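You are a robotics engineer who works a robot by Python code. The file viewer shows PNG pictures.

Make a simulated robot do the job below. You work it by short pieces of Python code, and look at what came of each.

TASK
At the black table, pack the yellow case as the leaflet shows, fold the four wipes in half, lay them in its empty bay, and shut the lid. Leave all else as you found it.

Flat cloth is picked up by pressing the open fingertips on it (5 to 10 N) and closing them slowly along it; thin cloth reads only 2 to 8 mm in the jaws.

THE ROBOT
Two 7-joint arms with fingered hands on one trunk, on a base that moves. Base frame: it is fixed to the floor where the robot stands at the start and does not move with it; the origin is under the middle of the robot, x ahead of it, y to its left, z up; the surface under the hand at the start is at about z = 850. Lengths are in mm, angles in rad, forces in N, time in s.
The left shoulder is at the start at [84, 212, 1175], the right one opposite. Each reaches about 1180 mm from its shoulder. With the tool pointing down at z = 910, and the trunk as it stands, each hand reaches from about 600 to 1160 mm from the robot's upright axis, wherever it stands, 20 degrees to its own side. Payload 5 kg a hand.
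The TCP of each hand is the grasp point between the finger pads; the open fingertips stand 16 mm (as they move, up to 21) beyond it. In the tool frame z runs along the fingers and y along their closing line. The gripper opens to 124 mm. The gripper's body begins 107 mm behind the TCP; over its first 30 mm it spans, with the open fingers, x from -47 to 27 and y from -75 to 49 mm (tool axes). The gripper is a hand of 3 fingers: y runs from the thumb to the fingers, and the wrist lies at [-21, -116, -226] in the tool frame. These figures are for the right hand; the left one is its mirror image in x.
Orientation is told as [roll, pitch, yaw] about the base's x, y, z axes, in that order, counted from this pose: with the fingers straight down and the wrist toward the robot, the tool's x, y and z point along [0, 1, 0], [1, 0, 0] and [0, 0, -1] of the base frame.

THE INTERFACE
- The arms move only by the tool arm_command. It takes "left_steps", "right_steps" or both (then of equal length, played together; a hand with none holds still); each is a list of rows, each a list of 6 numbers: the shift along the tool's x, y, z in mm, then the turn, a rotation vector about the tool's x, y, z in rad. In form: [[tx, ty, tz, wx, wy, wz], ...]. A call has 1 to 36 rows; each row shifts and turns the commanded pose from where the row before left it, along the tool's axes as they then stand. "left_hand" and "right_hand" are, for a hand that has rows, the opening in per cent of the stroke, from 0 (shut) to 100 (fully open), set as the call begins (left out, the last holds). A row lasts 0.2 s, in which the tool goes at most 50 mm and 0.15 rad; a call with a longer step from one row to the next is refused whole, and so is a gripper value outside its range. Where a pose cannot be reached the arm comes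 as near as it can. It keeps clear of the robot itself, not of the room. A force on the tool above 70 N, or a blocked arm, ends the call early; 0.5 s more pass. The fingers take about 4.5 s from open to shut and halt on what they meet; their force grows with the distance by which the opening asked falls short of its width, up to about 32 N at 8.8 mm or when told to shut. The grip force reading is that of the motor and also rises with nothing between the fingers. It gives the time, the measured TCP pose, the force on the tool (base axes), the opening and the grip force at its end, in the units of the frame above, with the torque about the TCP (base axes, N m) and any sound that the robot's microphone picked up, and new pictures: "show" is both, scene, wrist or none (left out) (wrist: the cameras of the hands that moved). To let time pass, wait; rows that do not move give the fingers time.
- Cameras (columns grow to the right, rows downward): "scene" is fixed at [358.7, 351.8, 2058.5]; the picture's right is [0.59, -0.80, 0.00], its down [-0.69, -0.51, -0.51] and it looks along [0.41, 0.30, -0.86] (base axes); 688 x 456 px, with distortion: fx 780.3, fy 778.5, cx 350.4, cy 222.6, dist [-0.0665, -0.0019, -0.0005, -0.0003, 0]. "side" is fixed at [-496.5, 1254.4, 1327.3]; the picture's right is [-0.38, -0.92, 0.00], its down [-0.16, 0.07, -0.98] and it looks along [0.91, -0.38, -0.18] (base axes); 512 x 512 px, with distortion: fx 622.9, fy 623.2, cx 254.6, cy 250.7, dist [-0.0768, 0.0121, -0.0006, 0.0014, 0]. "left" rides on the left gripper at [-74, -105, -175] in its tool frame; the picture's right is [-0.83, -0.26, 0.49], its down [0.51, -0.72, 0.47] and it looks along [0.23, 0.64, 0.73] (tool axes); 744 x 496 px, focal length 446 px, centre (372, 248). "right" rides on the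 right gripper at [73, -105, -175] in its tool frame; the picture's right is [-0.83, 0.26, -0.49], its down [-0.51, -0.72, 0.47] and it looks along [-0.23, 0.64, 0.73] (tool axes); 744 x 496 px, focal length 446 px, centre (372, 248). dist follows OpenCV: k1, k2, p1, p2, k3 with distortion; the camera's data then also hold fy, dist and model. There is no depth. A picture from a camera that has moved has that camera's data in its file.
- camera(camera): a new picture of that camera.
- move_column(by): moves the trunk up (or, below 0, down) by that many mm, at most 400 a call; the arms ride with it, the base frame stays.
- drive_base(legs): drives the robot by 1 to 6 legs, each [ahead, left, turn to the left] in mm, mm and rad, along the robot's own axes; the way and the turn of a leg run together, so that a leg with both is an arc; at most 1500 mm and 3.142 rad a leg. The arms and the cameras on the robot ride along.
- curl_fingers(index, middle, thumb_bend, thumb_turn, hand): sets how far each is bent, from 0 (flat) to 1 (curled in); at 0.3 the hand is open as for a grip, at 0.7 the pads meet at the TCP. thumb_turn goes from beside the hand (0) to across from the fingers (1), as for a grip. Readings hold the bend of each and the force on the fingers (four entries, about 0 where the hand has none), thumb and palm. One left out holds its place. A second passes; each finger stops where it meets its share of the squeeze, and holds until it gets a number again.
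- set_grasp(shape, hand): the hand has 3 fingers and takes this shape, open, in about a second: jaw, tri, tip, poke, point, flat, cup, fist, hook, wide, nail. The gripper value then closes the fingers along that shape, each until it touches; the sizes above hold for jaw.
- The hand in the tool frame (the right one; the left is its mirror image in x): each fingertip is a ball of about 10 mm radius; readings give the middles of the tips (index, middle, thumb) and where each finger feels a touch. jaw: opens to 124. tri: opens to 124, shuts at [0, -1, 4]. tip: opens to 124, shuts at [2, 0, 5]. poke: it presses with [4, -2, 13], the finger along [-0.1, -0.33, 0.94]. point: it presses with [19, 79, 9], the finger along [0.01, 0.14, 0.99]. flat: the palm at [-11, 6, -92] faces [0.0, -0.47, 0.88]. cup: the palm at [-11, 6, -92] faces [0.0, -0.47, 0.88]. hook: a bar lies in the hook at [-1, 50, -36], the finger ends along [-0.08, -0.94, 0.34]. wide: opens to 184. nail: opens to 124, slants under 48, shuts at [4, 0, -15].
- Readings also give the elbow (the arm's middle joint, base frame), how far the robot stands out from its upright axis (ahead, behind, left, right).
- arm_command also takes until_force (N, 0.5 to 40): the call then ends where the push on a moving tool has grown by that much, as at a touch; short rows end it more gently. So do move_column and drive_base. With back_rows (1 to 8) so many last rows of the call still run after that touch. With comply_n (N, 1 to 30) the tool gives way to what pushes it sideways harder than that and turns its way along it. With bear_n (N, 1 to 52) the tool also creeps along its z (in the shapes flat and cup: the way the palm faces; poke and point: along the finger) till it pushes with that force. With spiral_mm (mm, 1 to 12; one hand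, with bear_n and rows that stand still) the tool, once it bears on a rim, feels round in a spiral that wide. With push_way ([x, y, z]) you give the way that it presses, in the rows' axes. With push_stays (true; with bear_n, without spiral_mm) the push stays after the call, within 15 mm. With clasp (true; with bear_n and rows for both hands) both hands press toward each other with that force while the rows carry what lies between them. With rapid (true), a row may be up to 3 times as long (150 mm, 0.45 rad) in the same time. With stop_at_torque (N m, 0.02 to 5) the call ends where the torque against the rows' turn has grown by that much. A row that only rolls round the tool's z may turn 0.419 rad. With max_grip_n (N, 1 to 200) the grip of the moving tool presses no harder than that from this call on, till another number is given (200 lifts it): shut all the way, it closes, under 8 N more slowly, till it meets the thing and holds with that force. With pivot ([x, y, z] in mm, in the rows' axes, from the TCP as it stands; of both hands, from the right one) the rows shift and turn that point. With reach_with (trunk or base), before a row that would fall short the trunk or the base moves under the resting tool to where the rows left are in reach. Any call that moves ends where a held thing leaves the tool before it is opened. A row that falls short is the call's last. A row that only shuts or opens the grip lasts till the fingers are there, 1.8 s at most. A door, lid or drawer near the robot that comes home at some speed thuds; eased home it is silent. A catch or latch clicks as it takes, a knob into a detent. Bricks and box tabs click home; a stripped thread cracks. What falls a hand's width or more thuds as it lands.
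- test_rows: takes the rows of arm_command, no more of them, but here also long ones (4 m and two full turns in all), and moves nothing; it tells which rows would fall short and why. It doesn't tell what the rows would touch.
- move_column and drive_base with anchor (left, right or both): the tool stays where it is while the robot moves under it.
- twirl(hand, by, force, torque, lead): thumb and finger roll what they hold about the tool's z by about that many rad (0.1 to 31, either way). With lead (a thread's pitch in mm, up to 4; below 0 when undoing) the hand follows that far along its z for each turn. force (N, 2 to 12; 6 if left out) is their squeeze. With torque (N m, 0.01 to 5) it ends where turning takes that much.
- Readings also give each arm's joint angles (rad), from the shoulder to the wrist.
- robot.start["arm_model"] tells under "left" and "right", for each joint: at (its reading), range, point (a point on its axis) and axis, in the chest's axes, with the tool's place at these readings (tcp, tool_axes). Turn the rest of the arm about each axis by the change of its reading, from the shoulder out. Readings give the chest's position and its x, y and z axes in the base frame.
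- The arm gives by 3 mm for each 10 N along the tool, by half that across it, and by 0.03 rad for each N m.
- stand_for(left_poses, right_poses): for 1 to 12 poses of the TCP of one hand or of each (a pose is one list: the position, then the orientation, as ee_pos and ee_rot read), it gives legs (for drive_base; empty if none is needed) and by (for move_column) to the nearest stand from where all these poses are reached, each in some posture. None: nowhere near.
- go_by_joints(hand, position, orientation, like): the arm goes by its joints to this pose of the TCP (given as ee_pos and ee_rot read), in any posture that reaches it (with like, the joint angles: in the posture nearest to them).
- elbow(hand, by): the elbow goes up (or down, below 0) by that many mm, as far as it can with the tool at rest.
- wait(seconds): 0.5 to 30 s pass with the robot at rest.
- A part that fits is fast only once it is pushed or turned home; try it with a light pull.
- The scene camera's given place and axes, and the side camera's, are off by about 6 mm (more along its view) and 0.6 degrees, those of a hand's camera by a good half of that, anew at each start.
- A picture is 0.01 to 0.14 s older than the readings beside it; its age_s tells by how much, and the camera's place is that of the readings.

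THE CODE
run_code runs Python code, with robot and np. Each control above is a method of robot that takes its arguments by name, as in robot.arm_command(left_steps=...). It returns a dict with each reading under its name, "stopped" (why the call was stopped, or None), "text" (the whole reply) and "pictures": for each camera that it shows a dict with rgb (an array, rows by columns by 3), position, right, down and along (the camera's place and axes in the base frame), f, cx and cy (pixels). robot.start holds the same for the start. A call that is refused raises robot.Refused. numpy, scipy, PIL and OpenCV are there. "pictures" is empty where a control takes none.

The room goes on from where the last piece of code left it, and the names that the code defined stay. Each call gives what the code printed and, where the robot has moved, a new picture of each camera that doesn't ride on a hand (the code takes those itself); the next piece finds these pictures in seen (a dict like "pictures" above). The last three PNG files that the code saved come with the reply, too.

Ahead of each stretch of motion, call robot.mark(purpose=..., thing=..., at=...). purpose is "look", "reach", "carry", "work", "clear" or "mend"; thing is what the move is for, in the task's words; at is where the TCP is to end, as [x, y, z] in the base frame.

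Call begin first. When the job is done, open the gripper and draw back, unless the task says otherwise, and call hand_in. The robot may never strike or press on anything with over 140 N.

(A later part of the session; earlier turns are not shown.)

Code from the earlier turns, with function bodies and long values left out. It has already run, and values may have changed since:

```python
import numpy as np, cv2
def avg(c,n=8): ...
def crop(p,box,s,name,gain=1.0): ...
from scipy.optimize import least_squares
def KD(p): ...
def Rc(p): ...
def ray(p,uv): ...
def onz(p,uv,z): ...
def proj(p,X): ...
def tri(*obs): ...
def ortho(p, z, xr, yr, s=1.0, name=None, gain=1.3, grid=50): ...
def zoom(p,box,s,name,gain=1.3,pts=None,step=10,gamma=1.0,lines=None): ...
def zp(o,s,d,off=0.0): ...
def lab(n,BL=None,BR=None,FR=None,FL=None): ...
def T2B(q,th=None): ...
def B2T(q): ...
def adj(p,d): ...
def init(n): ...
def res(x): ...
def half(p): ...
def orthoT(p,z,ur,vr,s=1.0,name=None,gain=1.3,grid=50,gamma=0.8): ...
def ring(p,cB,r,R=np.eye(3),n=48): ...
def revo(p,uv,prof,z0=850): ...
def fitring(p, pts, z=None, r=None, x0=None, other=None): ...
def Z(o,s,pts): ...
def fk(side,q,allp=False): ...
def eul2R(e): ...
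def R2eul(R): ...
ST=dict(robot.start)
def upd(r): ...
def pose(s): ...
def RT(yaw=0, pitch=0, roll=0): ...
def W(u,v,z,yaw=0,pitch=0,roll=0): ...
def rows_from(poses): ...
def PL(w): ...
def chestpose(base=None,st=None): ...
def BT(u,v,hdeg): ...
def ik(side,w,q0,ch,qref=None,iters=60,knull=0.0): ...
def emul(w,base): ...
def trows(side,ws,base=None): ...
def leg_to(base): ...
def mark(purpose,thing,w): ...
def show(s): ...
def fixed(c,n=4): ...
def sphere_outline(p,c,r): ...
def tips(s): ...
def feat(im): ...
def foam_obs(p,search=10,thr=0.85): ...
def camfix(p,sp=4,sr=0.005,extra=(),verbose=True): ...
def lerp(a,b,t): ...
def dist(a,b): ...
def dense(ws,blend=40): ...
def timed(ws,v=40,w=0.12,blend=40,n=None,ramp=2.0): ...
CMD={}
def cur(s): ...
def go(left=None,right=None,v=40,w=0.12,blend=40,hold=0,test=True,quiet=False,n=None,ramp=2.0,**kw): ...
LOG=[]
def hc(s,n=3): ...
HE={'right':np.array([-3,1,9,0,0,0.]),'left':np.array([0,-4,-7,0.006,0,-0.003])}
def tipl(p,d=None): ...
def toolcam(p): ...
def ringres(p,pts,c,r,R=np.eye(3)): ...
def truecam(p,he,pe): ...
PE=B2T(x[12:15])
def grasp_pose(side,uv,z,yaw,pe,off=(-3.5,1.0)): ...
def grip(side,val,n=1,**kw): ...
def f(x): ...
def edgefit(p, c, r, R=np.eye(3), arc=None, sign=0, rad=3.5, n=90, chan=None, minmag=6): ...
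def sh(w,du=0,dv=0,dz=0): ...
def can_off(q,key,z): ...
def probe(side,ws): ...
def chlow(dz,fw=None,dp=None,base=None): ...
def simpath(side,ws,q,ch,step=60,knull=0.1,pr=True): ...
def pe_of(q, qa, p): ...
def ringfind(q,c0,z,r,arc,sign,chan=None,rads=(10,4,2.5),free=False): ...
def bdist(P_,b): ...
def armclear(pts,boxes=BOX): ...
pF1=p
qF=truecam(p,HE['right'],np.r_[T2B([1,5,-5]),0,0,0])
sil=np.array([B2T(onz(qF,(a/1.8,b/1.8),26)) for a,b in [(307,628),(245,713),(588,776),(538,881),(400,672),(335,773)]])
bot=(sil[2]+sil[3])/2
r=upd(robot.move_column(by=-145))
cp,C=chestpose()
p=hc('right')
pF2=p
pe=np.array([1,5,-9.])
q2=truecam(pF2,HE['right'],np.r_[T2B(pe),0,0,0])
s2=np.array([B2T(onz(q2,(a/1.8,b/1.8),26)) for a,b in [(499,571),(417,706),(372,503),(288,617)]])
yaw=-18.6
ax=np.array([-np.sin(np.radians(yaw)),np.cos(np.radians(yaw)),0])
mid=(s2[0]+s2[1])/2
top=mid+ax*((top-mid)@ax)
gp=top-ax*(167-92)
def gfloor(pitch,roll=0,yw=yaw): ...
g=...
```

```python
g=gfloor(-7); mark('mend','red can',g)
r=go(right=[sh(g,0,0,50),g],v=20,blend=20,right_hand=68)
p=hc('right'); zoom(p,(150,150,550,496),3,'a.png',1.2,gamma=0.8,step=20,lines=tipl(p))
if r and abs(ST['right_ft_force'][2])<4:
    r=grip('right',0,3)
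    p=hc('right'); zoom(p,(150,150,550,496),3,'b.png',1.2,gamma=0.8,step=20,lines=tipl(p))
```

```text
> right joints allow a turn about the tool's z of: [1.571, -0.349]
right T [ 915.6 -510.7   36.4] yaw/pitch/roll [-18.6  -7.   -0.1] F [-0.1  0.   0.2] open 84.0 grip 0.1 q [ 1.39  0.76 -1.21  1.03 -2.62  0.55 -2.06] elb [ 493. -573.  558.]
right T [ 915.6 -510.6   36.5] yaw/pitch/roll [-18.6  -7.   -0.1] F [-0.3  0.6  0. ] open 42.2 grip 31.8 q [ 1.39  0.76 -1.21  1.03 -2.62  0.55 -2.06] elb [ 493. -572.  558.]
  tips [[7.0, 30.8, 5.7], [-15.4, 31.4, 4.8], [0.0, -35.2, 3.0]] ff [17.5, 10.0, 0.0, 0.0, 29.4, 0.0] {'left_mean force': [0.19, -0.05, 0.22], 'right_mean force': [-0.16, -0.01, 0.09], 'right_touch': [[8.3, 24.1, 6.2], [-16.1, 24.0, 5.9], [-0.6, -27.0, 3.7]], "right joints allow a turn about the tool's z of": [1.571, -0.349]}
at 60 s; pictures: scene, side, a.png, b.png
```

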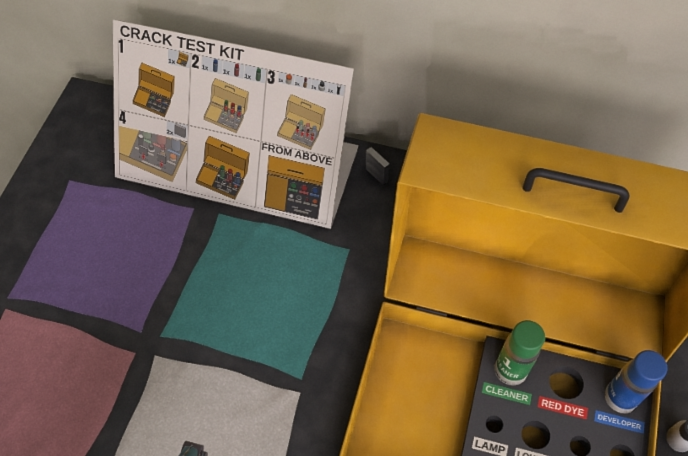

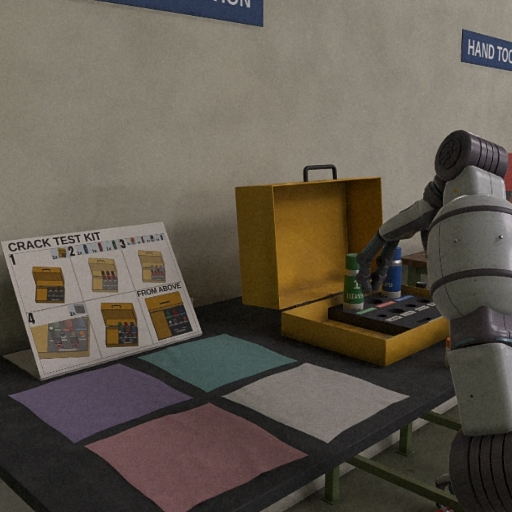

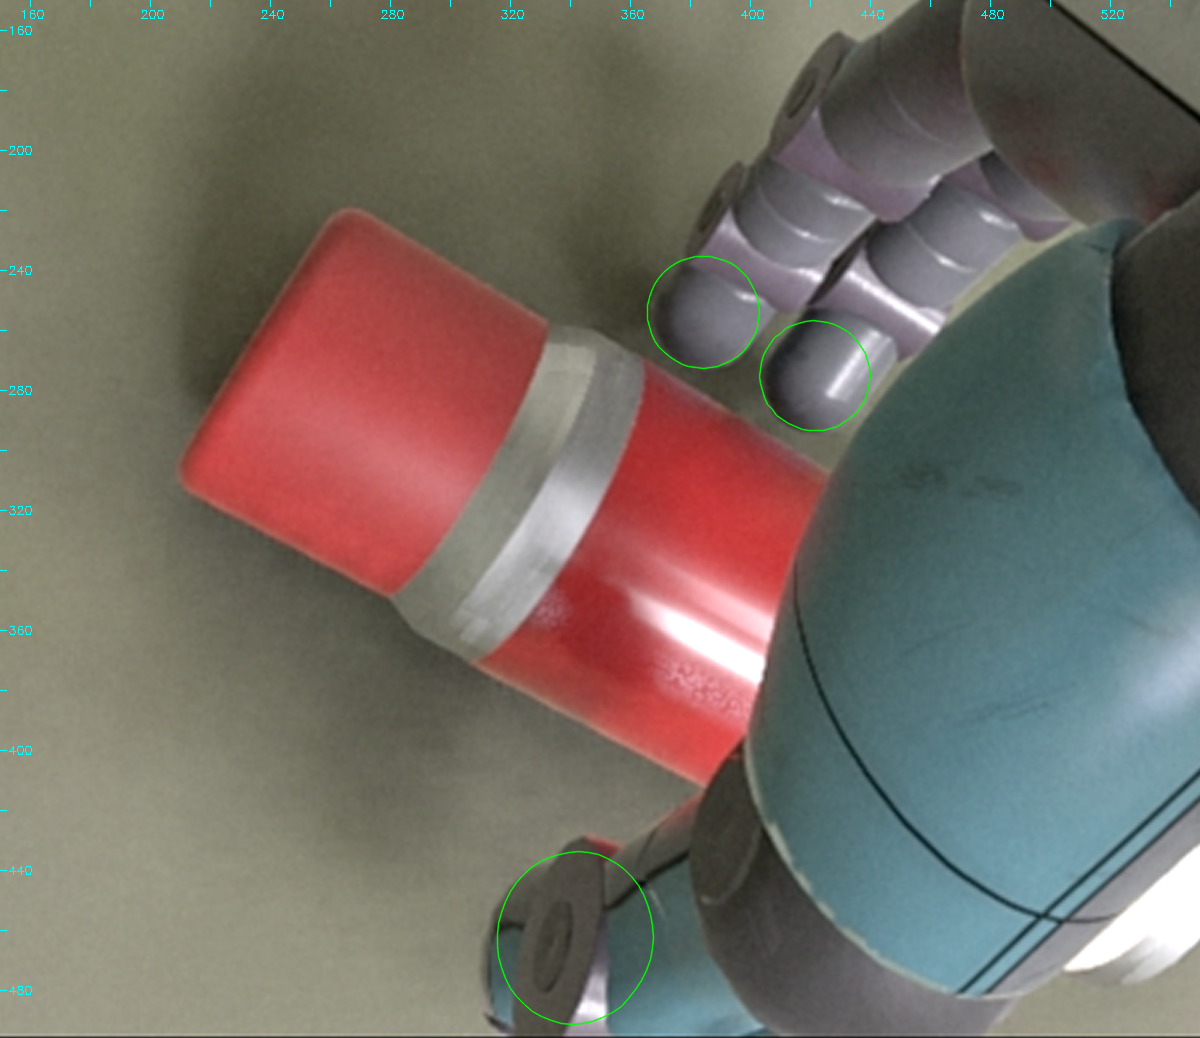

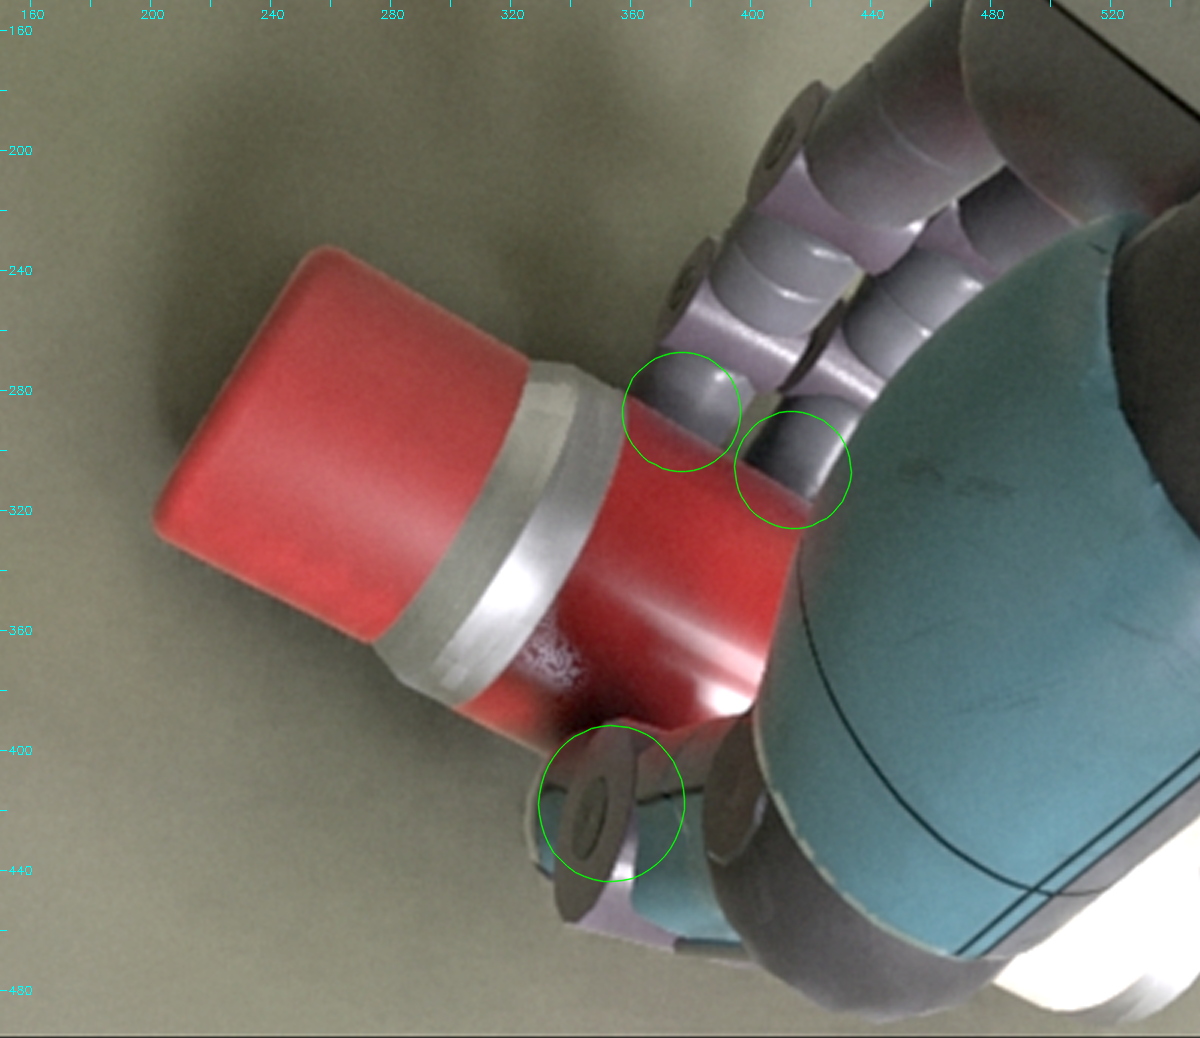

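```python
tc=toolcam(p); tca=toolcam(dict(adj(p,HE['right']),tcp=p['tcp']))
def cylfit(tca,sets,x0=(0,5,0,0)):
    def f(x):
        c=np.array([0,x[0],x[1]]); d=np.array([1,x[2],x[3]]); d/=np.linalg.norm(d); r=[]
        for pts,rad in sets:
            for uv in pts:
                o,k=ray(tca,uv); n=np.cross(k,d); n/=np.linalg.norm(n); r.append(abs((c-o)@n)-rad)
        return np.r_[r,x[3]*3]
    s=least_squares(f,x0); return s.x,s.fun
capp=Z((150,150),3,[(352,254),(528,357),(172,542),(372,642)]); bod=Z((150,150),3,[(627,396),(810,505),(455,707),(545,752)])
print(cylfit(tca,[(capp,22.7),(bod,26.0)]))
print(cylfit(tca,[(capp,22.7),(bod,26.3)]))
pp=LOG[-2]; tcb=toolcam(dict(adj(pp,HE['right']),tcp=pp['tcp']))
print(cylfit(tcb,[(Z((150,150),3,[(372,216),(547,322),(195,495),(392,597)]),22.7),(Z((150,150),3,[(645,360),(828,471),(473,663),(703,787)]),26.0)]))
r=upd(robot.test_rows(right_steps=[[0.]*6]) ) if False else None
```

```text
(array([-3.46,  7.24, -0.05, -0.1 ]), array([-0.02,  0.34,  0.01,  0.19, -0.31,  0.02, -0.17,  0.  , -0.31]))
(array([-2.36,  9.17, -0.07, -0.13]), array([-0.02,  0.44, -0.01,  0.31, -0.43,  0.05, -0.25, -0.  , -0.4 ]))
(array([ 1.38,  3.87, -0.01, -0.05]), array([ 0.03,  0.19,  0.21,  0.02, -0.25,  0.05, -0.39,  0.18, -0.15]))
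at 60 s; pictures: none, as the robot has not moved
```

```python
g2=sh(g,0,0,-7); mark('mend','red can',g2)
r=grip('right',47,1)
r=go(right=[g2],v=7,ramp=1)
r=grip('right',0,3)
p=hc('right'); zoom(p,(150,150,550,496),3,'b.png',1.2,gamma=0.8,step=20,lines=tipl(p));
```

```text
right T [ 915.5 -510.9   36.4] yaw/pitch/roll [-18.6  -7.   -0.1] F [-0.4 -0.1  0. ] open 58.8 grip 0.0 q [ 1.39  0.76 -1.21  1.03 -2.62  0.55 -2.06] elb [ 493. -572.  558.]
  tips [[7.7, 39.0, 5.2], [-15.2, 39.9, 6.0], [-0.1, -40.8, 3.4]] ff [0.0, 0.0, 0.0, 0.0, 0.3, 0.0] {'left_mean force': [0.2, -0.06, 0.21], 'right_mean force': [0.06, 0.19, 0.16], "right joints allow a turn about the tool's z of": [1.571, -0.349]}
  > right joints allow a turn about the tool's z of: [1.571, -0.349]
right T [ 915.4 -510.6   29.7] yaw/pitch/roll [-18.6  -7.   -0.1] F [-0.3  0.2  0.3] open 58.5 grip 0.0 q [ 1.39  0.74 -1.21  1.   -2.62  0.54 -2.06] elb [ 494. -568.  555.]
right T [ 915.2 -510.9   29.5] yaw/pitch/roll [-18.7  -7.   -0.1] F [-0.5 -0.   0. ] open 42.5 grip 31.6 q [ 1.39  0.74 -1.21  1.   -2.62  0.54 -2.06] elb [ 494. -568.  555.]
  tips [[9.2, 30.0, 4.3], [-16.1, 30.4, 4.6], [0.2, -36.2, 2.7]] ff [18.2, 11.2, 0.0, 0.1, 29.9, 0.0] {'left_mean force': [0.18, -0.07, 0.23], 'right_mean force': [-0.3, 0.01, 0.17], 'right_touch': [[9.4, 22.7, 5.5], [-15.2, 22.7, 5.1], [-0.5, -27.9, 2.6]], "right joints allow a turn about the tool's z of": [1.571, -0.349]}
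at 64 s; pictures: scene, side, b.png
```

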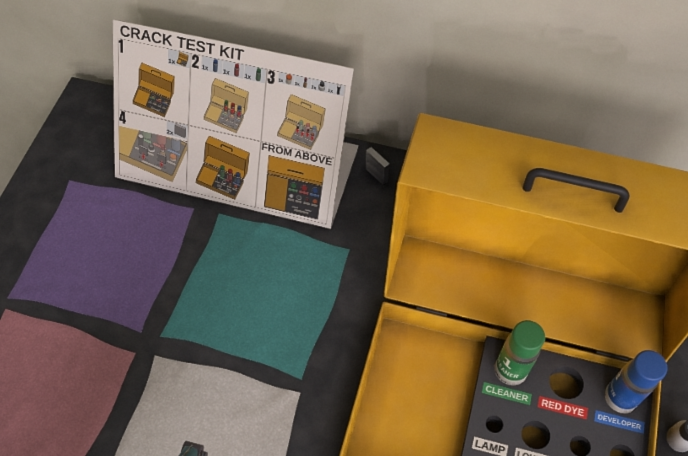

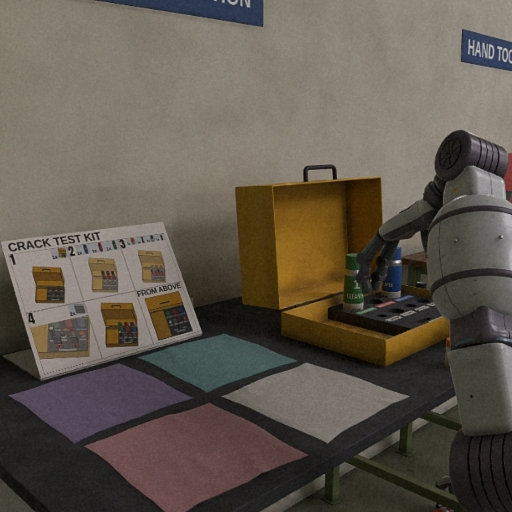

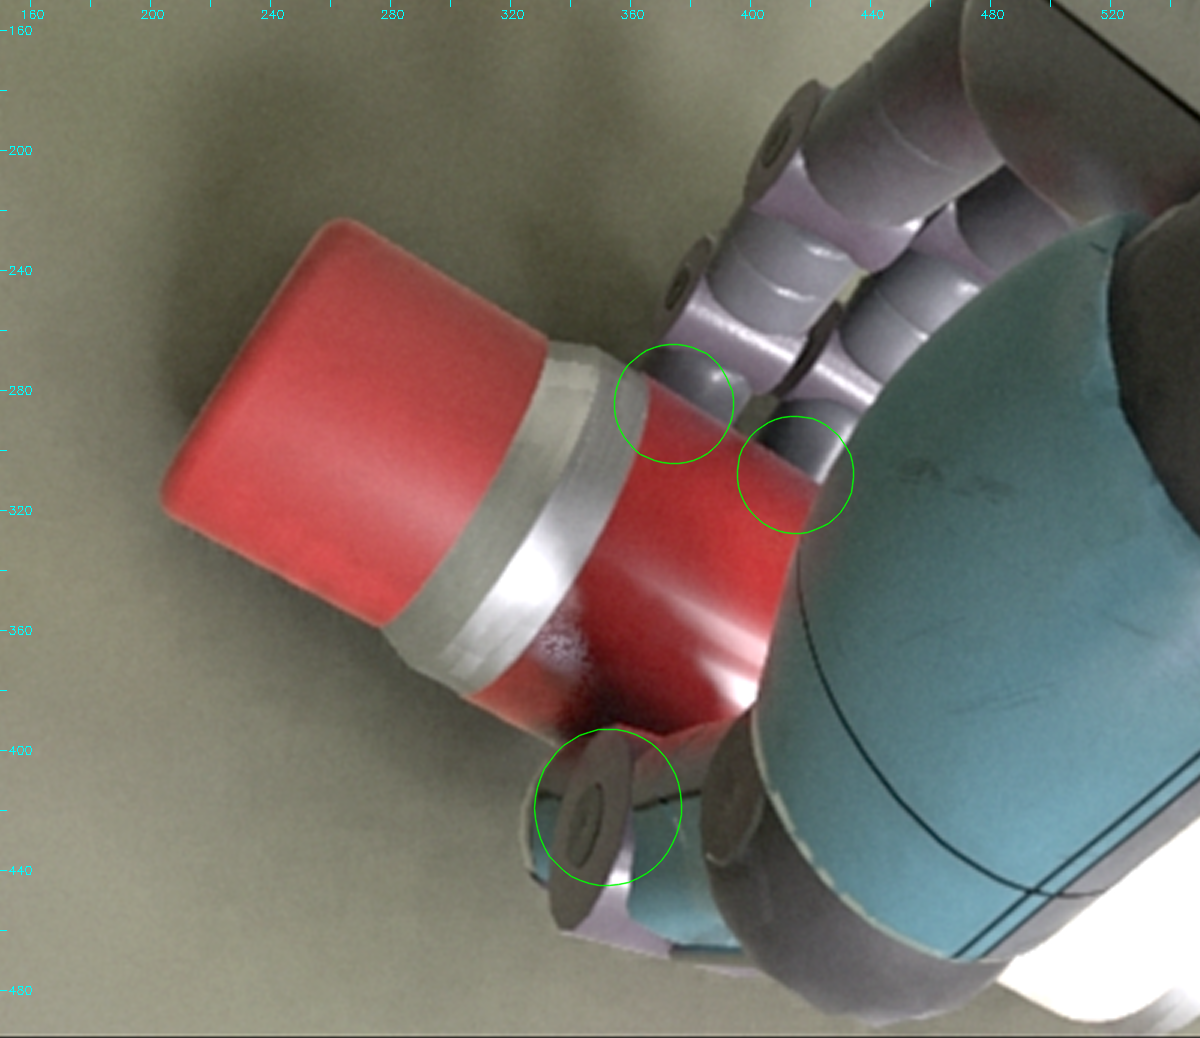

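```python
w1=W(915,-520,110,-14,-6); mark('mend','red can',W(1030,-275,945))
r=go(right=[sh(g2,0,0,35),w1],v=16,blend=20,ramp=2)
print(ST['right_touch'] if 'right_touch' in r else None)
q=np.array(ST['right_joint angles'])
for dz in (75,150,225,303):
    q,o=simpath('right',[sh(w1,0,0,dz)]*2,q,chlow(dz,fw=-dz*0.26,dp=-dz*0.05)); print(armclear(o[-1][3]))
if r['stopped'] is None and ST['right_opening']>38:
    r=upd(robot.move_column(by=303)); CMD.clear()
    print(r['stopped'],r.get('right_touch')); show('left'); show('right'); cp,C=chestpose(); print(B2T(cp),np.degrees(np.arcsin(-C[2,0])),ST['trunk travel left (down, up)'])
p=hc('right'); zoom(p,(150,150,550,496),3,'b.png',1.2,gamma=0.8,step=20,lines=tipl(p));
```

```text
> right_touch: [[8.7, 22.5, 4.4], [-14.9, 21.6, 6.2], [-0.8, -29.1, 3.4]]
  > right joints allow a turn about the tool's z of: [2.094, -0.349]
right T [ 914.2 -520.8  109.2] yaw/pitch/roll [-14.   -5.9  -0.1] F [-0.3  0.1 -2.2] open 41.4 grip 31.8 q [ 1.41  0.9  -1.22  1.25 -2.57  0.61 -2.11] elb [ 474. -622.  603.]
[[8.7, 22.5, 4.4], [-14.9, 21.6, 6.2], [-0.8, -29.1, 3.4]]
[ 915. -520.  185.] [ 1.43  0.88 -1.31  1.19 -2.53  0.58 -2.11] err 0 0.0 elb [ 478. -614.  686.] wr [ 821. -518.  421.]
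(87, 'elbow', 'leg2')
[ 915. -520.  260.] [ 1.43  0.85 -1.4   1.13 -2.48  0.55 -2.11] err 0 0.0 elb [ 482. -605.  768.] wr [ 821. -518.  496.]
(71, 'elbow', 'other')
[ 915. -520.  335.] [ 1.43  0.82 -1.49  1.06 -2.41  0.51 -2.12] err 0 0.0 elb [ 484. -593.  850.] wr [ 821. -518.  571.]
(77, 'elbow', 'other')
[ 915. -520.  413.] [ 1.42  0.78 -1.57  0.99 -2.34  0.48 -2.14] err 0 0.0 elb [ 486. -578.  934.] wr [ 821. -518.  649.]
(111, 'elbow', 'other')
None [[7.8, 23.0, 4.1], [-14.9, 21.3, 5.8], [0.1, -27.9, 3.3]]
left T [ 563.9  430.3 1364.3] yaw/pitch/roll [ 0.7 -0.3  0.3] F [-0.1 -0.1  0.1] open 123.6 grip 0.1 q [ 0.97  1.74  0.51  1.98  1.84 -1.76  0.49] elb [ 185.  622. 1279.]
right T [ 913.7 -520.   411. ] yaw/pitch/roll [-14.1  -5.9  -0.4] F [-0.1  0.4 -2.6] open 41.1 grip 32.3 q [ 1.29  0.75 -1.32  0.97 -2.4   0.54 -2.27] elb [ 464. -570.  907.]
[ 185.15  -58.75 1185.9 ] 31.547146994693918 [-369.0, 194.0]
at 70 s; pictures: scene, side, b.png
```

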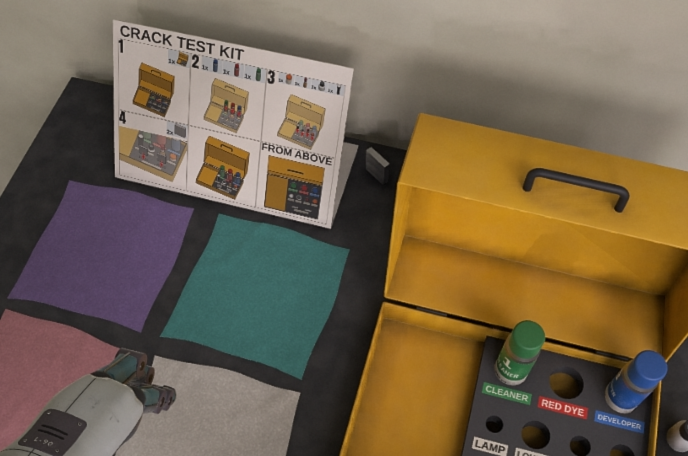

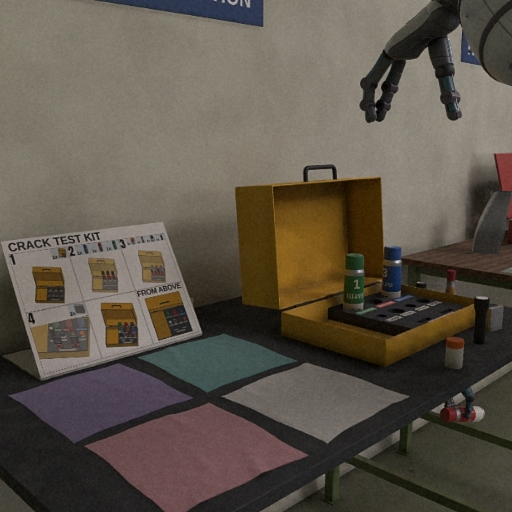

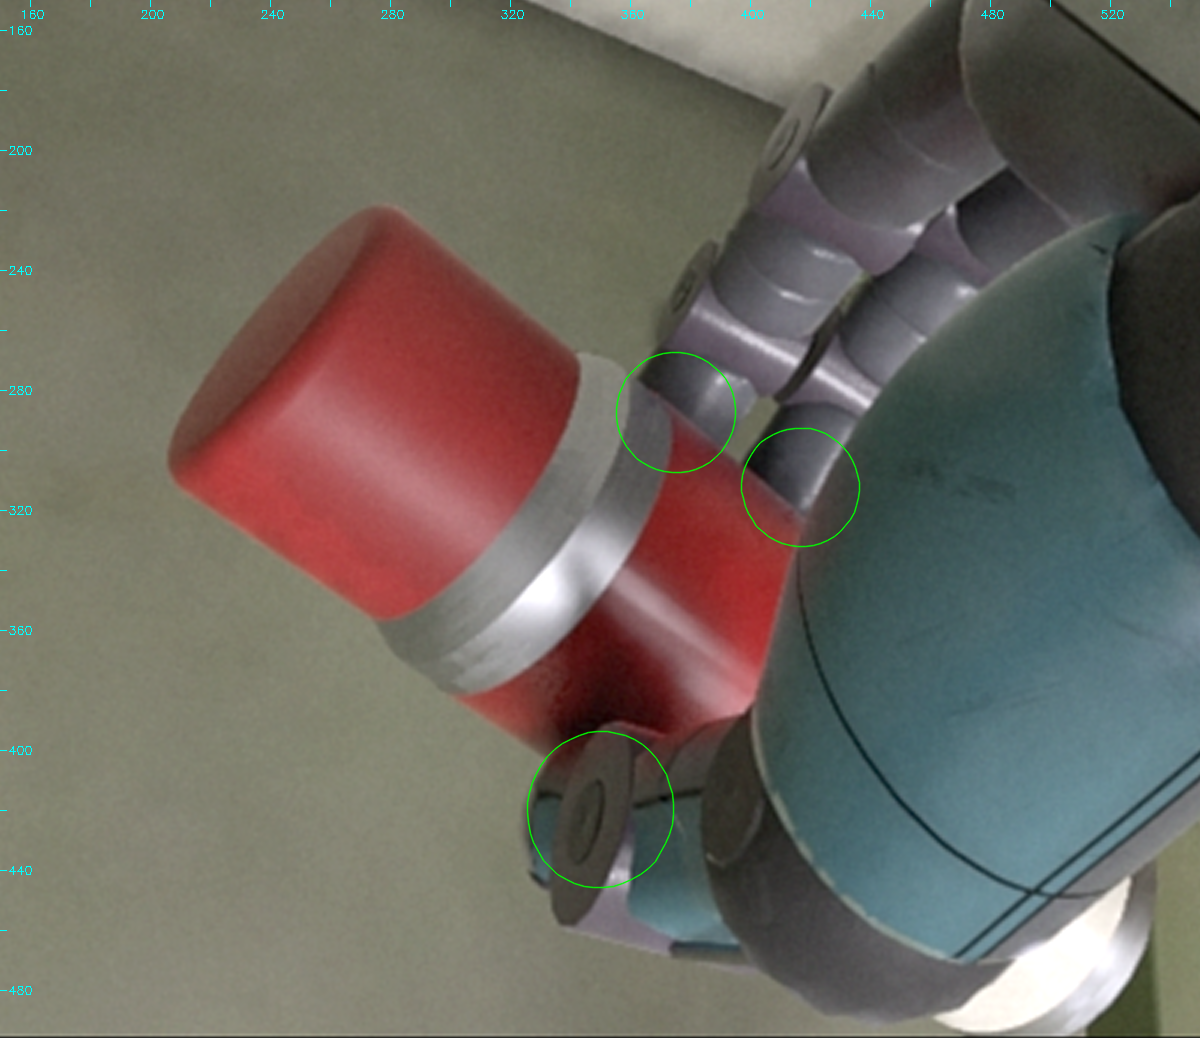

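```python
def canfit(p,capp,bod,topring=None,x0=(0,5,0,0,75),extra=None):
    tca=toolcam(dict(adj(p,HE[p['side']]),tcp=p['tcp']))
    def f(x):
        c=np.array([0,x[0],x[1]]); d=np.array([1,x[2],x[3]]); d/=np.linalg.norm(d); r=[]
        for pts,rad in ((capp,22.7),(bod,26.1)):
            for uv in pts:
                o,k=ray(tca,uv); n=np.cross(k,d); n/=np.linalg.norm(n); r.append((abs((c-o)@n)-rad)/0.25)
        a=np.cross(d,[0,0,1.]);a/=np.linalg.norm(a); Rr=np.array([a,np.cross(d,a),d]).T
        if topring: r+=list(ringres(tca,topring,c+d*(x[4]-0.5),22.0,Rr)/0.8)
        r+=[(x[0]+3)/1.0,(x[1]-4.5)/2,(x[4]-73)/6]
        if extra: r+=list(extra(c,d,x[4]))
        return np.array(r)
    s=least_squares(f,x0); x=s.x; d=np.array([1,x[2],x[3]]); d/=np.linalg.norm(d)
    return np.array([0,x[0],x[1]]),d,x[4],s.fun
capp=Z((150,150),3,[(410,217),(578,360),(180,487),(372,615)]); bod=Z((150,150),3,[(672,410),(800,512),(455,697),(548,757)])
topr=Z((150,150),3,[(378,206),(335,218),(260,290),(200,375),(168,455)])
c,d,Lt,fun=canfit(p,capp,bod,topr); print(c,d,Lt,fun,np.degrees(np.arcsin(d[2])))
def upright_R(d,phi):
    # tool orientation that makes d (tool axes) point up, with the fingers heading phi (table frame)
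    e3=d; e1=np.array([0,0,1.])-d*d[2]; e1/=np.linalg.norm(e1); e2=np.cross(e3,e1)
    h=T2B([np.cos(np.radians(phi)),np.sin(np.radians(phi)),0]); up=np.array([0,0,1.])
    return np.array([h,np.cross(up,h),up]).T@np.array([e1,e2,e3])
Ru=upright_R(d,66); foot=c+d*(Lt-167)
def stand_pose(u,v,zfoot,R,foot,pe=PE): return (T2B(np.array([u,v,zfoot])-pe)-R@foot,R)
E=stand_pose(980,-265,885,Ru,foot); print(B2T(E[0]))
c0=cur('right')
def mid(t,u,v,z): return (T2B([u,v,z]),lerp(c0,E,t)[1])
ws=[mid(0.15,985,-515,600),mid(0.45,1010,-495,820),mid(0.85,1000,-470,1010),mid(1,985,-340,1015),E]
q,o=simpath('right',[c0]+ws+[sh(E,0,0,-35)],np.array(ST['right_joint angles']),chestpose()); print([armclear(x[3]) for x in o])
print(trows('right',ws+[sh(E,0,0,-38)]))
```

```text
[  0.   -10.46  -2.71] [0.97 0.21 0.08] 73.99782281308879 [ 7.69  0.45  9.79  3.29 -3.2  -5.48 -1.78 -5.78  5.59  1.69  3.74 -3.5   2.47 -7.46 -3.6   0.17] 4.578478658941768
[ 990.05 -272.2   988.51]
[ 985. -515.  600.] [ 1.57  0.94 -1.47  1.18 -1.98  0.5  -2.38] err 0 0.0 elb [ 473. -633. 1014.] wr [ 864. -562.  819.]
[1010. -495.  820.] [ 1.55  1.12 -1.19  1.36 -1.36  0.43 -2.72] err 0 0.0 elb [ 415. -684. 1057.] wr [ 844. -622.  965.]
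[1000. -470. 1010.] [ 1.02  0.91 -0.22  1.49 -1.12  0.52 -2.86] err 0 0.0 elb [ 373. -641.  923.] wr [ 808. -637. 1006.]
[ 985. -340. 1015.] [ 0.9   0.58 -0.07  1.67 -1.38  0.41 -2.71] err 0 0.0 elb [ 377. -531.  812.] wr [ 796. -498.  952.]
[ 990. -272.  989.] [ 0.9   0.51 -0.15  1.69 -1.51  0.34 -2.66] err 0 0.0 elb [ 383. -499.  794.] wr [ 801. -430.  926.]
[ 990. -272.  954.] [ 0.87  0.41 -0.07  1.64 -1.46  0.42 -2.82] err 0 0.0 elb [ 376. -459.  769.] wr [ 801. -430.  891.]
[(99, 'elbow', 'other'), (104, 'elbow', 'other'), (110, 'fore', 'other'), (104, 'fore', 'other'), (105, 'fore', 'other'), (114, 'fore', 'other'), (116, 'fore', 'other'), (100, 'elbow', 'other'), (86, 'elbow', 'other'), (109, 'elbow', 'other'), (93, 'fore', 'black'), (32, 'fore', 'black'), (13, 'fore', 'black')]
every row is in reach
at 70 s; pictures: scene, side
```

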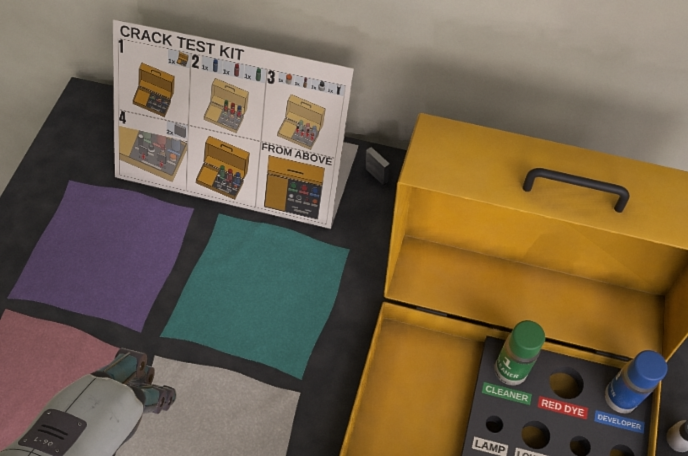

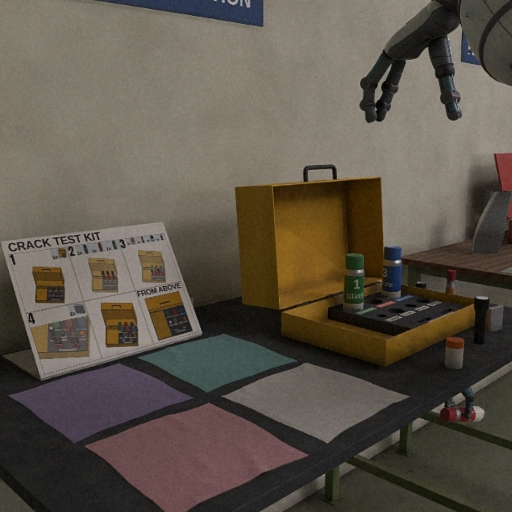

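```python
def curve_d(cv,pts):
    out=[]
    for q in pts:
        a=cv[:-1];b=cv[1:];t=np.clip(((q-a)*(b-a)).sum(1)/((b-a)**2).sum(1),0,1); dd=np.linalg.norm(a+t[:,None]*(b-a)-q,axis=1); i=dd.argmin()
        e=b[i]-a[i]; out.append(dd[i]*np.sign(e[0]*(q[1]-a[i][1])-e[1]*(q[0]-a[i][0])))
    return np.array(out)
def frame_d(d):
    a=np.cross(d,[0,1.,0]);a/=np.linalg.norm(a); return np.array([a,np.cross(d,a),d]).T
def canfit(p,capp,bod,topring,botring=None,x0=(-3,4,0,-0.2,73)):
    tca=toolcam(dict(adj(p,HE[p['side']]),tcp=p['tcp']))
    def f(x):
        c=np.array([0,x[0],x[1]]); d=np.array([1,x[2],x[3]]); d/=np.linalg.norm(d); r=[]
        for pts,rad in ((capp,22.7),(bod,26.1)):
            for uv in pts:
                o,k=ray(tca,uv); n=np.cross(k,d); n/=np.linalg.norm(n); r.append((abs((c-o)@n)-rad)/0.3)
        r+=list(curve_d(ring(tca,c+d*(x[4]-1),22.0,frame_d(d),90),np.array(topring))/1.0)
        if botring: r+=list(curve_d(ring(tca,c+d*(x[4]-167+6.5),26.1,frame_d(d),90),np.array(botring))/1.0)
        r+=[(x[0]+3)/1.0,(x[1]-4.5)/2,(x[4]-73)/6]
        return np.array(r)
    s=least_squares(f,x0,loss='soft_l1'); x=s.x; d=np.array([1,x[2],x[3]]); d/=np.linalg.norm(d); c=np.array([0,x[0],x[1]])
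    return c,d,x[4],s.fun,[ring(tca,c+d*(x[4]-167+h),r_,frame_d(d)) for h,r_ in [(6.5,26.1),(115,26.1),(133,22.7),(166,22)]]
botr=Z((150,150),3,[(1130,885),(1105,945),(1050,1010),(1000,1030)])
c,d,Lt,fun,lns=canfit(p,capp,bod,topr,botr); print(c,d,Lt,fun,np.degrees(np.arcsin(d[2])))
zoom(p,(150,150,550,496),3,'b.png',1.2,gamma=0.8,step=20,lines=lns)
D2=fixed('side',4); t_,R_t=pose('right'); t_=t_+T2B([1,5,-8])
zoom(D2,(425,380,500,435),12,'c.png',1.5,gamma=0.8,lines=[ring(D2,t_+R_t@(c+d*(Lt-167+h)),r_,R_t@frame_d(d)) for h,r_ in [(6.5,26.1),(115,26.1),(166,22)]]);
```

```text
[ 0.   -5.44  5.44] [ 0.98  0.03 -0.21] 75.19188717704056 [ 1.11 -0.58  1.9   1.28 -1.49  0.35 -0.45 -1.23  0.79 -0.21  0.87 -0.71 -1.49  0.4  -0.68  0.3   0.2  -2.44  0.47  0.37] -12.183504457511699
at 70 s; pictures: b.png, c.png
```

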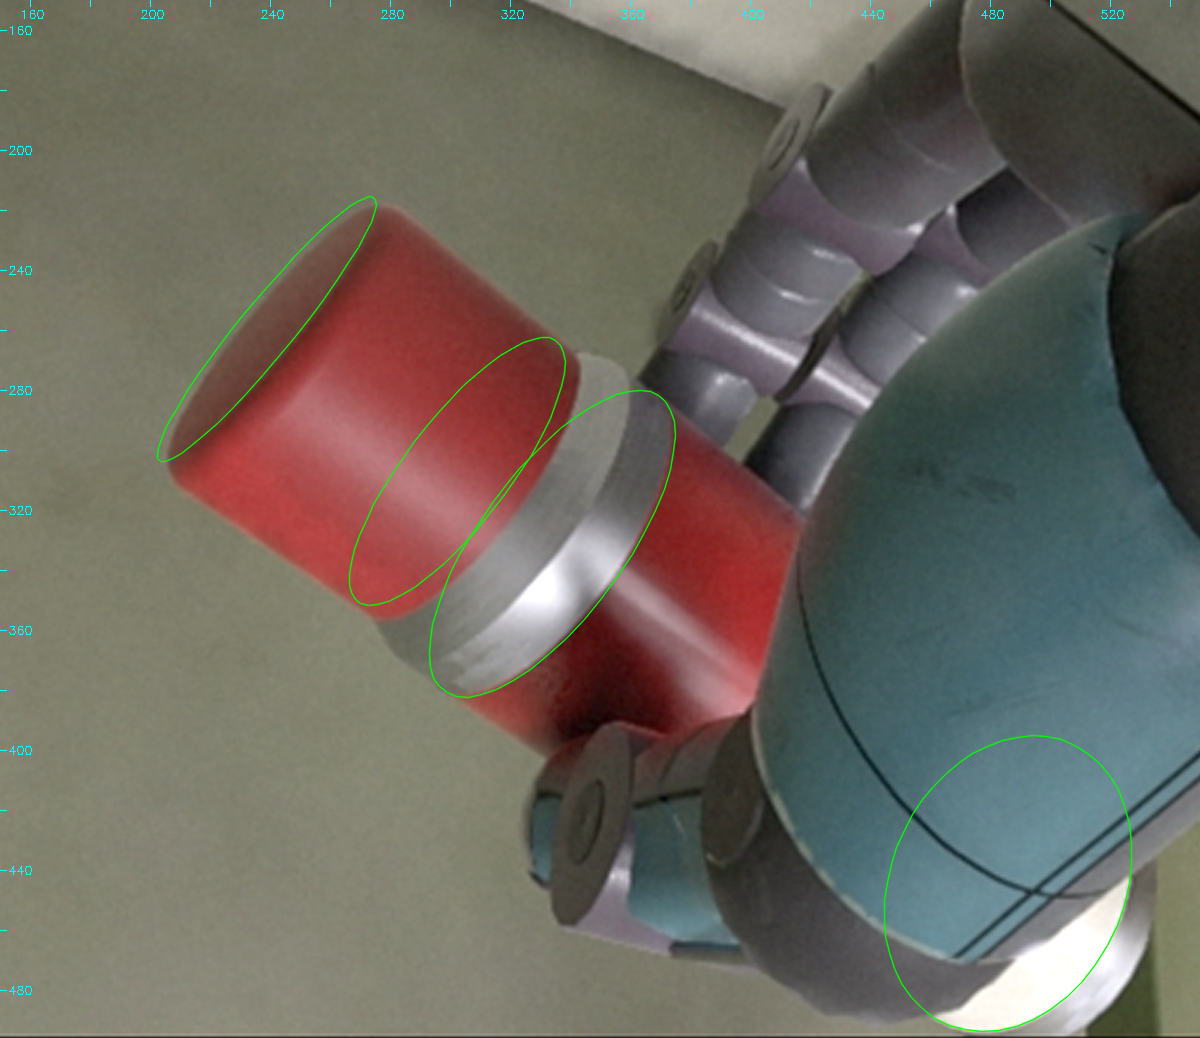

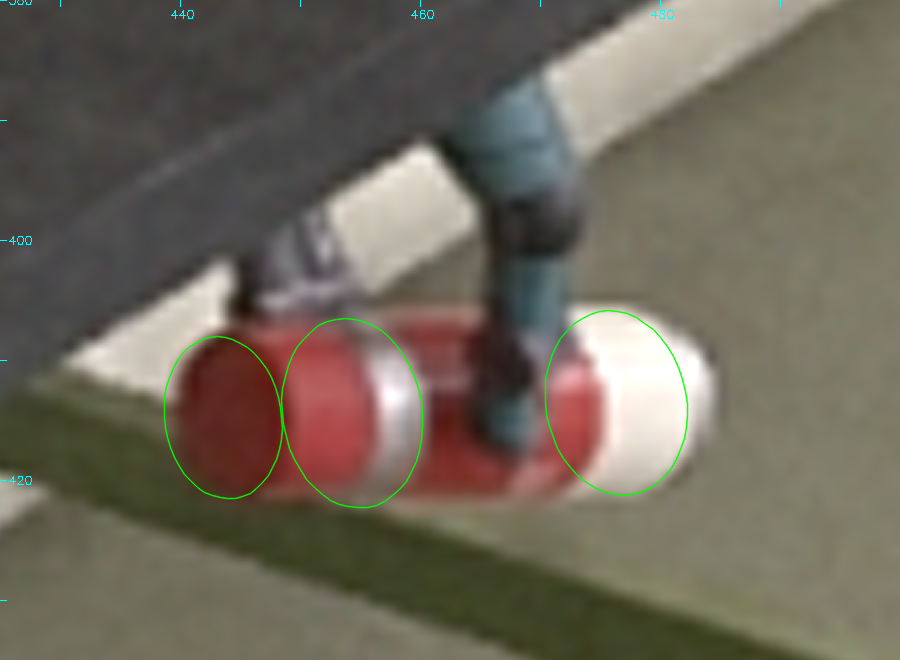

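```python
foot=c+d*(Lt-167)
for phi in (50,65,80):
    Ru=upright_R(d,phi); E=stand_pose(985,-268,885,Ru,foot); print('phi',phi)
    ws=[mid(0.15,985,-515,600),mid(0.45,1010,-495,820),mid(0.85,1000,-470,1020),mid(1,985,-340,1020),E]
    q,o=simpath('right',[c0]+ws+[sh(E,0,0,-35)],np.array(ST['right_joint angles']),chestpose(),step=30,knull=0.05); print(min(armclear(x[3]) for x in o))
    print(probe('right',ws+[sh(E,0,0,-38)]))
```

```text
phi 50
[ 985. -515.  600.] [ 1.56  0.93 -1.45  1.21 -2.13  0.58 -2.23] err 0 0.0 elb [ 474. -631. 1012.] wr [ 865. -546.  822.]
[1010. -495.  820.] [ 1.68  1.14 -1.35  1.47 -1.95  0.51 -2.04] err 0 0.0 elb [ 421. -688. 1083.] wr [ 840. -577.  990.]
[1000. -470. 1020.] [ 1.54  1.28 -1.05  1.72 -2.23  0.33 -1.36] err 0 0.0 elb [ 359. -718. 1098.] wr [ 778. -575. 1086.]
[ 985. -340. 1020.] [ 1.06  0.95 -0.47  1.92 -2.77  0.57 -1.03] err 0 0.0 elb [ 377. -649.  936.] wr [ 752. -439. 1043.]
[ 985. -281.  986.] [ 0.97  0.72 -0.35  1.93 -2.83  0.66 -1.21] err 0 0.0 elb [ 387. -574.  852.] wr [ 752. -380. 1010.]
[ 985. -281.  951.] [ 0.9   0.64 -0.29  1.9  -2.82  0.62 -1.31] err 0 0.0 elb [ 372. -547.  821.] wr [ 752. -380.  975.]
(40, 'fore', 'black')
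every row is in reach
phi 65
[ 985. -515.  600.] [ 1.58  0.93 -1.47  1.18 -2.03  0.57 -2.34] err 0 0.0 elb [ 479. -629. 1015.] wr [ 871. -552.  824.]
[1010. -495.  820.] [ 1.7   1.11 -1.34  1.39 -1.62  0.54 -2.42] err 0 0.0 elb [ 431. -682. 1083.] wr [ 858. -600.  995.]
[1000. -470. 1020.] [ 1.56  1.24 -1.02  1.56 -1.21  0.38 -2.43] err 0 0.0 elb [ 375. -711. 1092.] wr [ 809. -623. 1089.]
[ 985. -340. 1020.] [ 1.39  1.14 -0.92  1.77 -2.17  0.19 -1.4 ] err 0 0.0 elb [ 388. -693. 1042.] wr [ 785. -496. 1043.]
[ 987. -280.  986.] [ 1.2   0.97 -0.69  1.8  -2.35  0.31 -1.39] err 0 0.0 elb [ 403. -651.  961.] wr [ 788. -436. 1010.]
[ 987. -280.  951.] [ 1.13  0.94 -0.66  1.77 -2.34  0.28 -1.46] err 0 0.0 elb [ 396. -641.  940.] wr [ 788. -436.  975.]
(81, 'elbow', 'other')
every row is in reach
phi 80
[ 985. -515.  600.] [ 1.59  0.92 -1.48  1.15 -1.93  0.57 -2.45] err 0 0.0 elb [ 483. -627. 1017.] wr [ 877. -558.  827.]
[1010. -495.  820.] [ 1.65  1.07 -1.24  1.28 -1.41  0.67 -2.71] err 0 0.0 elb [ 444. -671. 1069.] wr [ 879. -619.  999.]
[1000. -470. 1020.] [ 1.42  1.09 -0.71  1.36 -1.03  0.75 -2.78] err 0 0.0 elb [ 410. -682. 1041.] wr [ 850. -663. 1091.]
[ 985. -340. 1020.] [ 1.22  0.96 -0.54  1.59 -1.17  0.55 -2.59] err 0 0.0 elb [ 410. -651.  969.] wr [ 832. -542. 1044.]
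[ 989. -279.  986.] [ 1.2   0.89 -0.58  1.62 -1.32  0.48 -2.49] err 0 0.0 elb [ 424. -627.  942.] wr [ 837. -482. 1010.]
[ 989. -279.  951.] [ 1.14  0.84 -0.53  1.59 -1.31  0.49 -2.57] err 0 0.0 elb [ 417. -613.  917.] wr [ 837. -482.  975.]
(81, 'elbow', 'other')
every row is in reach
at 70 s; pictures: scene, side
```

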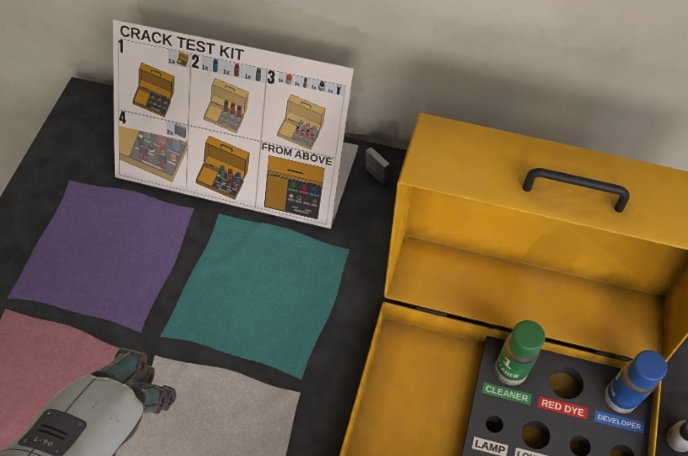

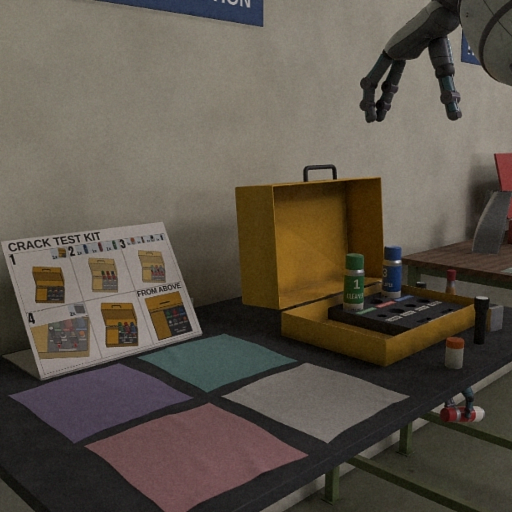

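```python
Ru=upright_R(d,75); E=stand_pose(985,-266,895,Ru,foot)
ws=[mid(0.15,985,-515,600),mid(0.45,1010,-495,820),mid(0.85,1000,-465,1020),mid(1,987,-345,1020),E]
mark('mend','red can',E)
r=go(right=ws,blend=[80,80,60,35],v=30,w=0.09,ramp=3)
p=hc('right'); D2=fixed('side',6)
tca=toolcam(dict(adj(p,HE['right']),tcp=p['tcp']))
zoom(p,(150,150,550,496),3,'b.png',1.2,gamma=0.8,step=20,lines=lns)
zoom(D2,(370,205,480,300),10,'c.png',1.5,gamma=0.8,lines=revo(D2,(985,-266),[(6.5,26),(115,26),(166,22.7)],895));
```

```text
> right_touch: [[8.4, 23.5, 4.3], [-15.5, 22.9, 5.8], [-1.2, -28.0, 4.0]]
  > right joints allow a turn about the tool's z of: [0.0, 0.0]
right T [ 989.9 -279.9  997.8] yaw/pitch/roll [-7.  8. 78.] F [-0.   0.2 -2. ] open 40.7 grip 32.1 q [ 1.47  1.06 -1.02  1.69 -1.28  0.18 -2.33] elb [ 426. -671. 1031.]
at 76 s; pictures: scene, side, b.png, c.png
```

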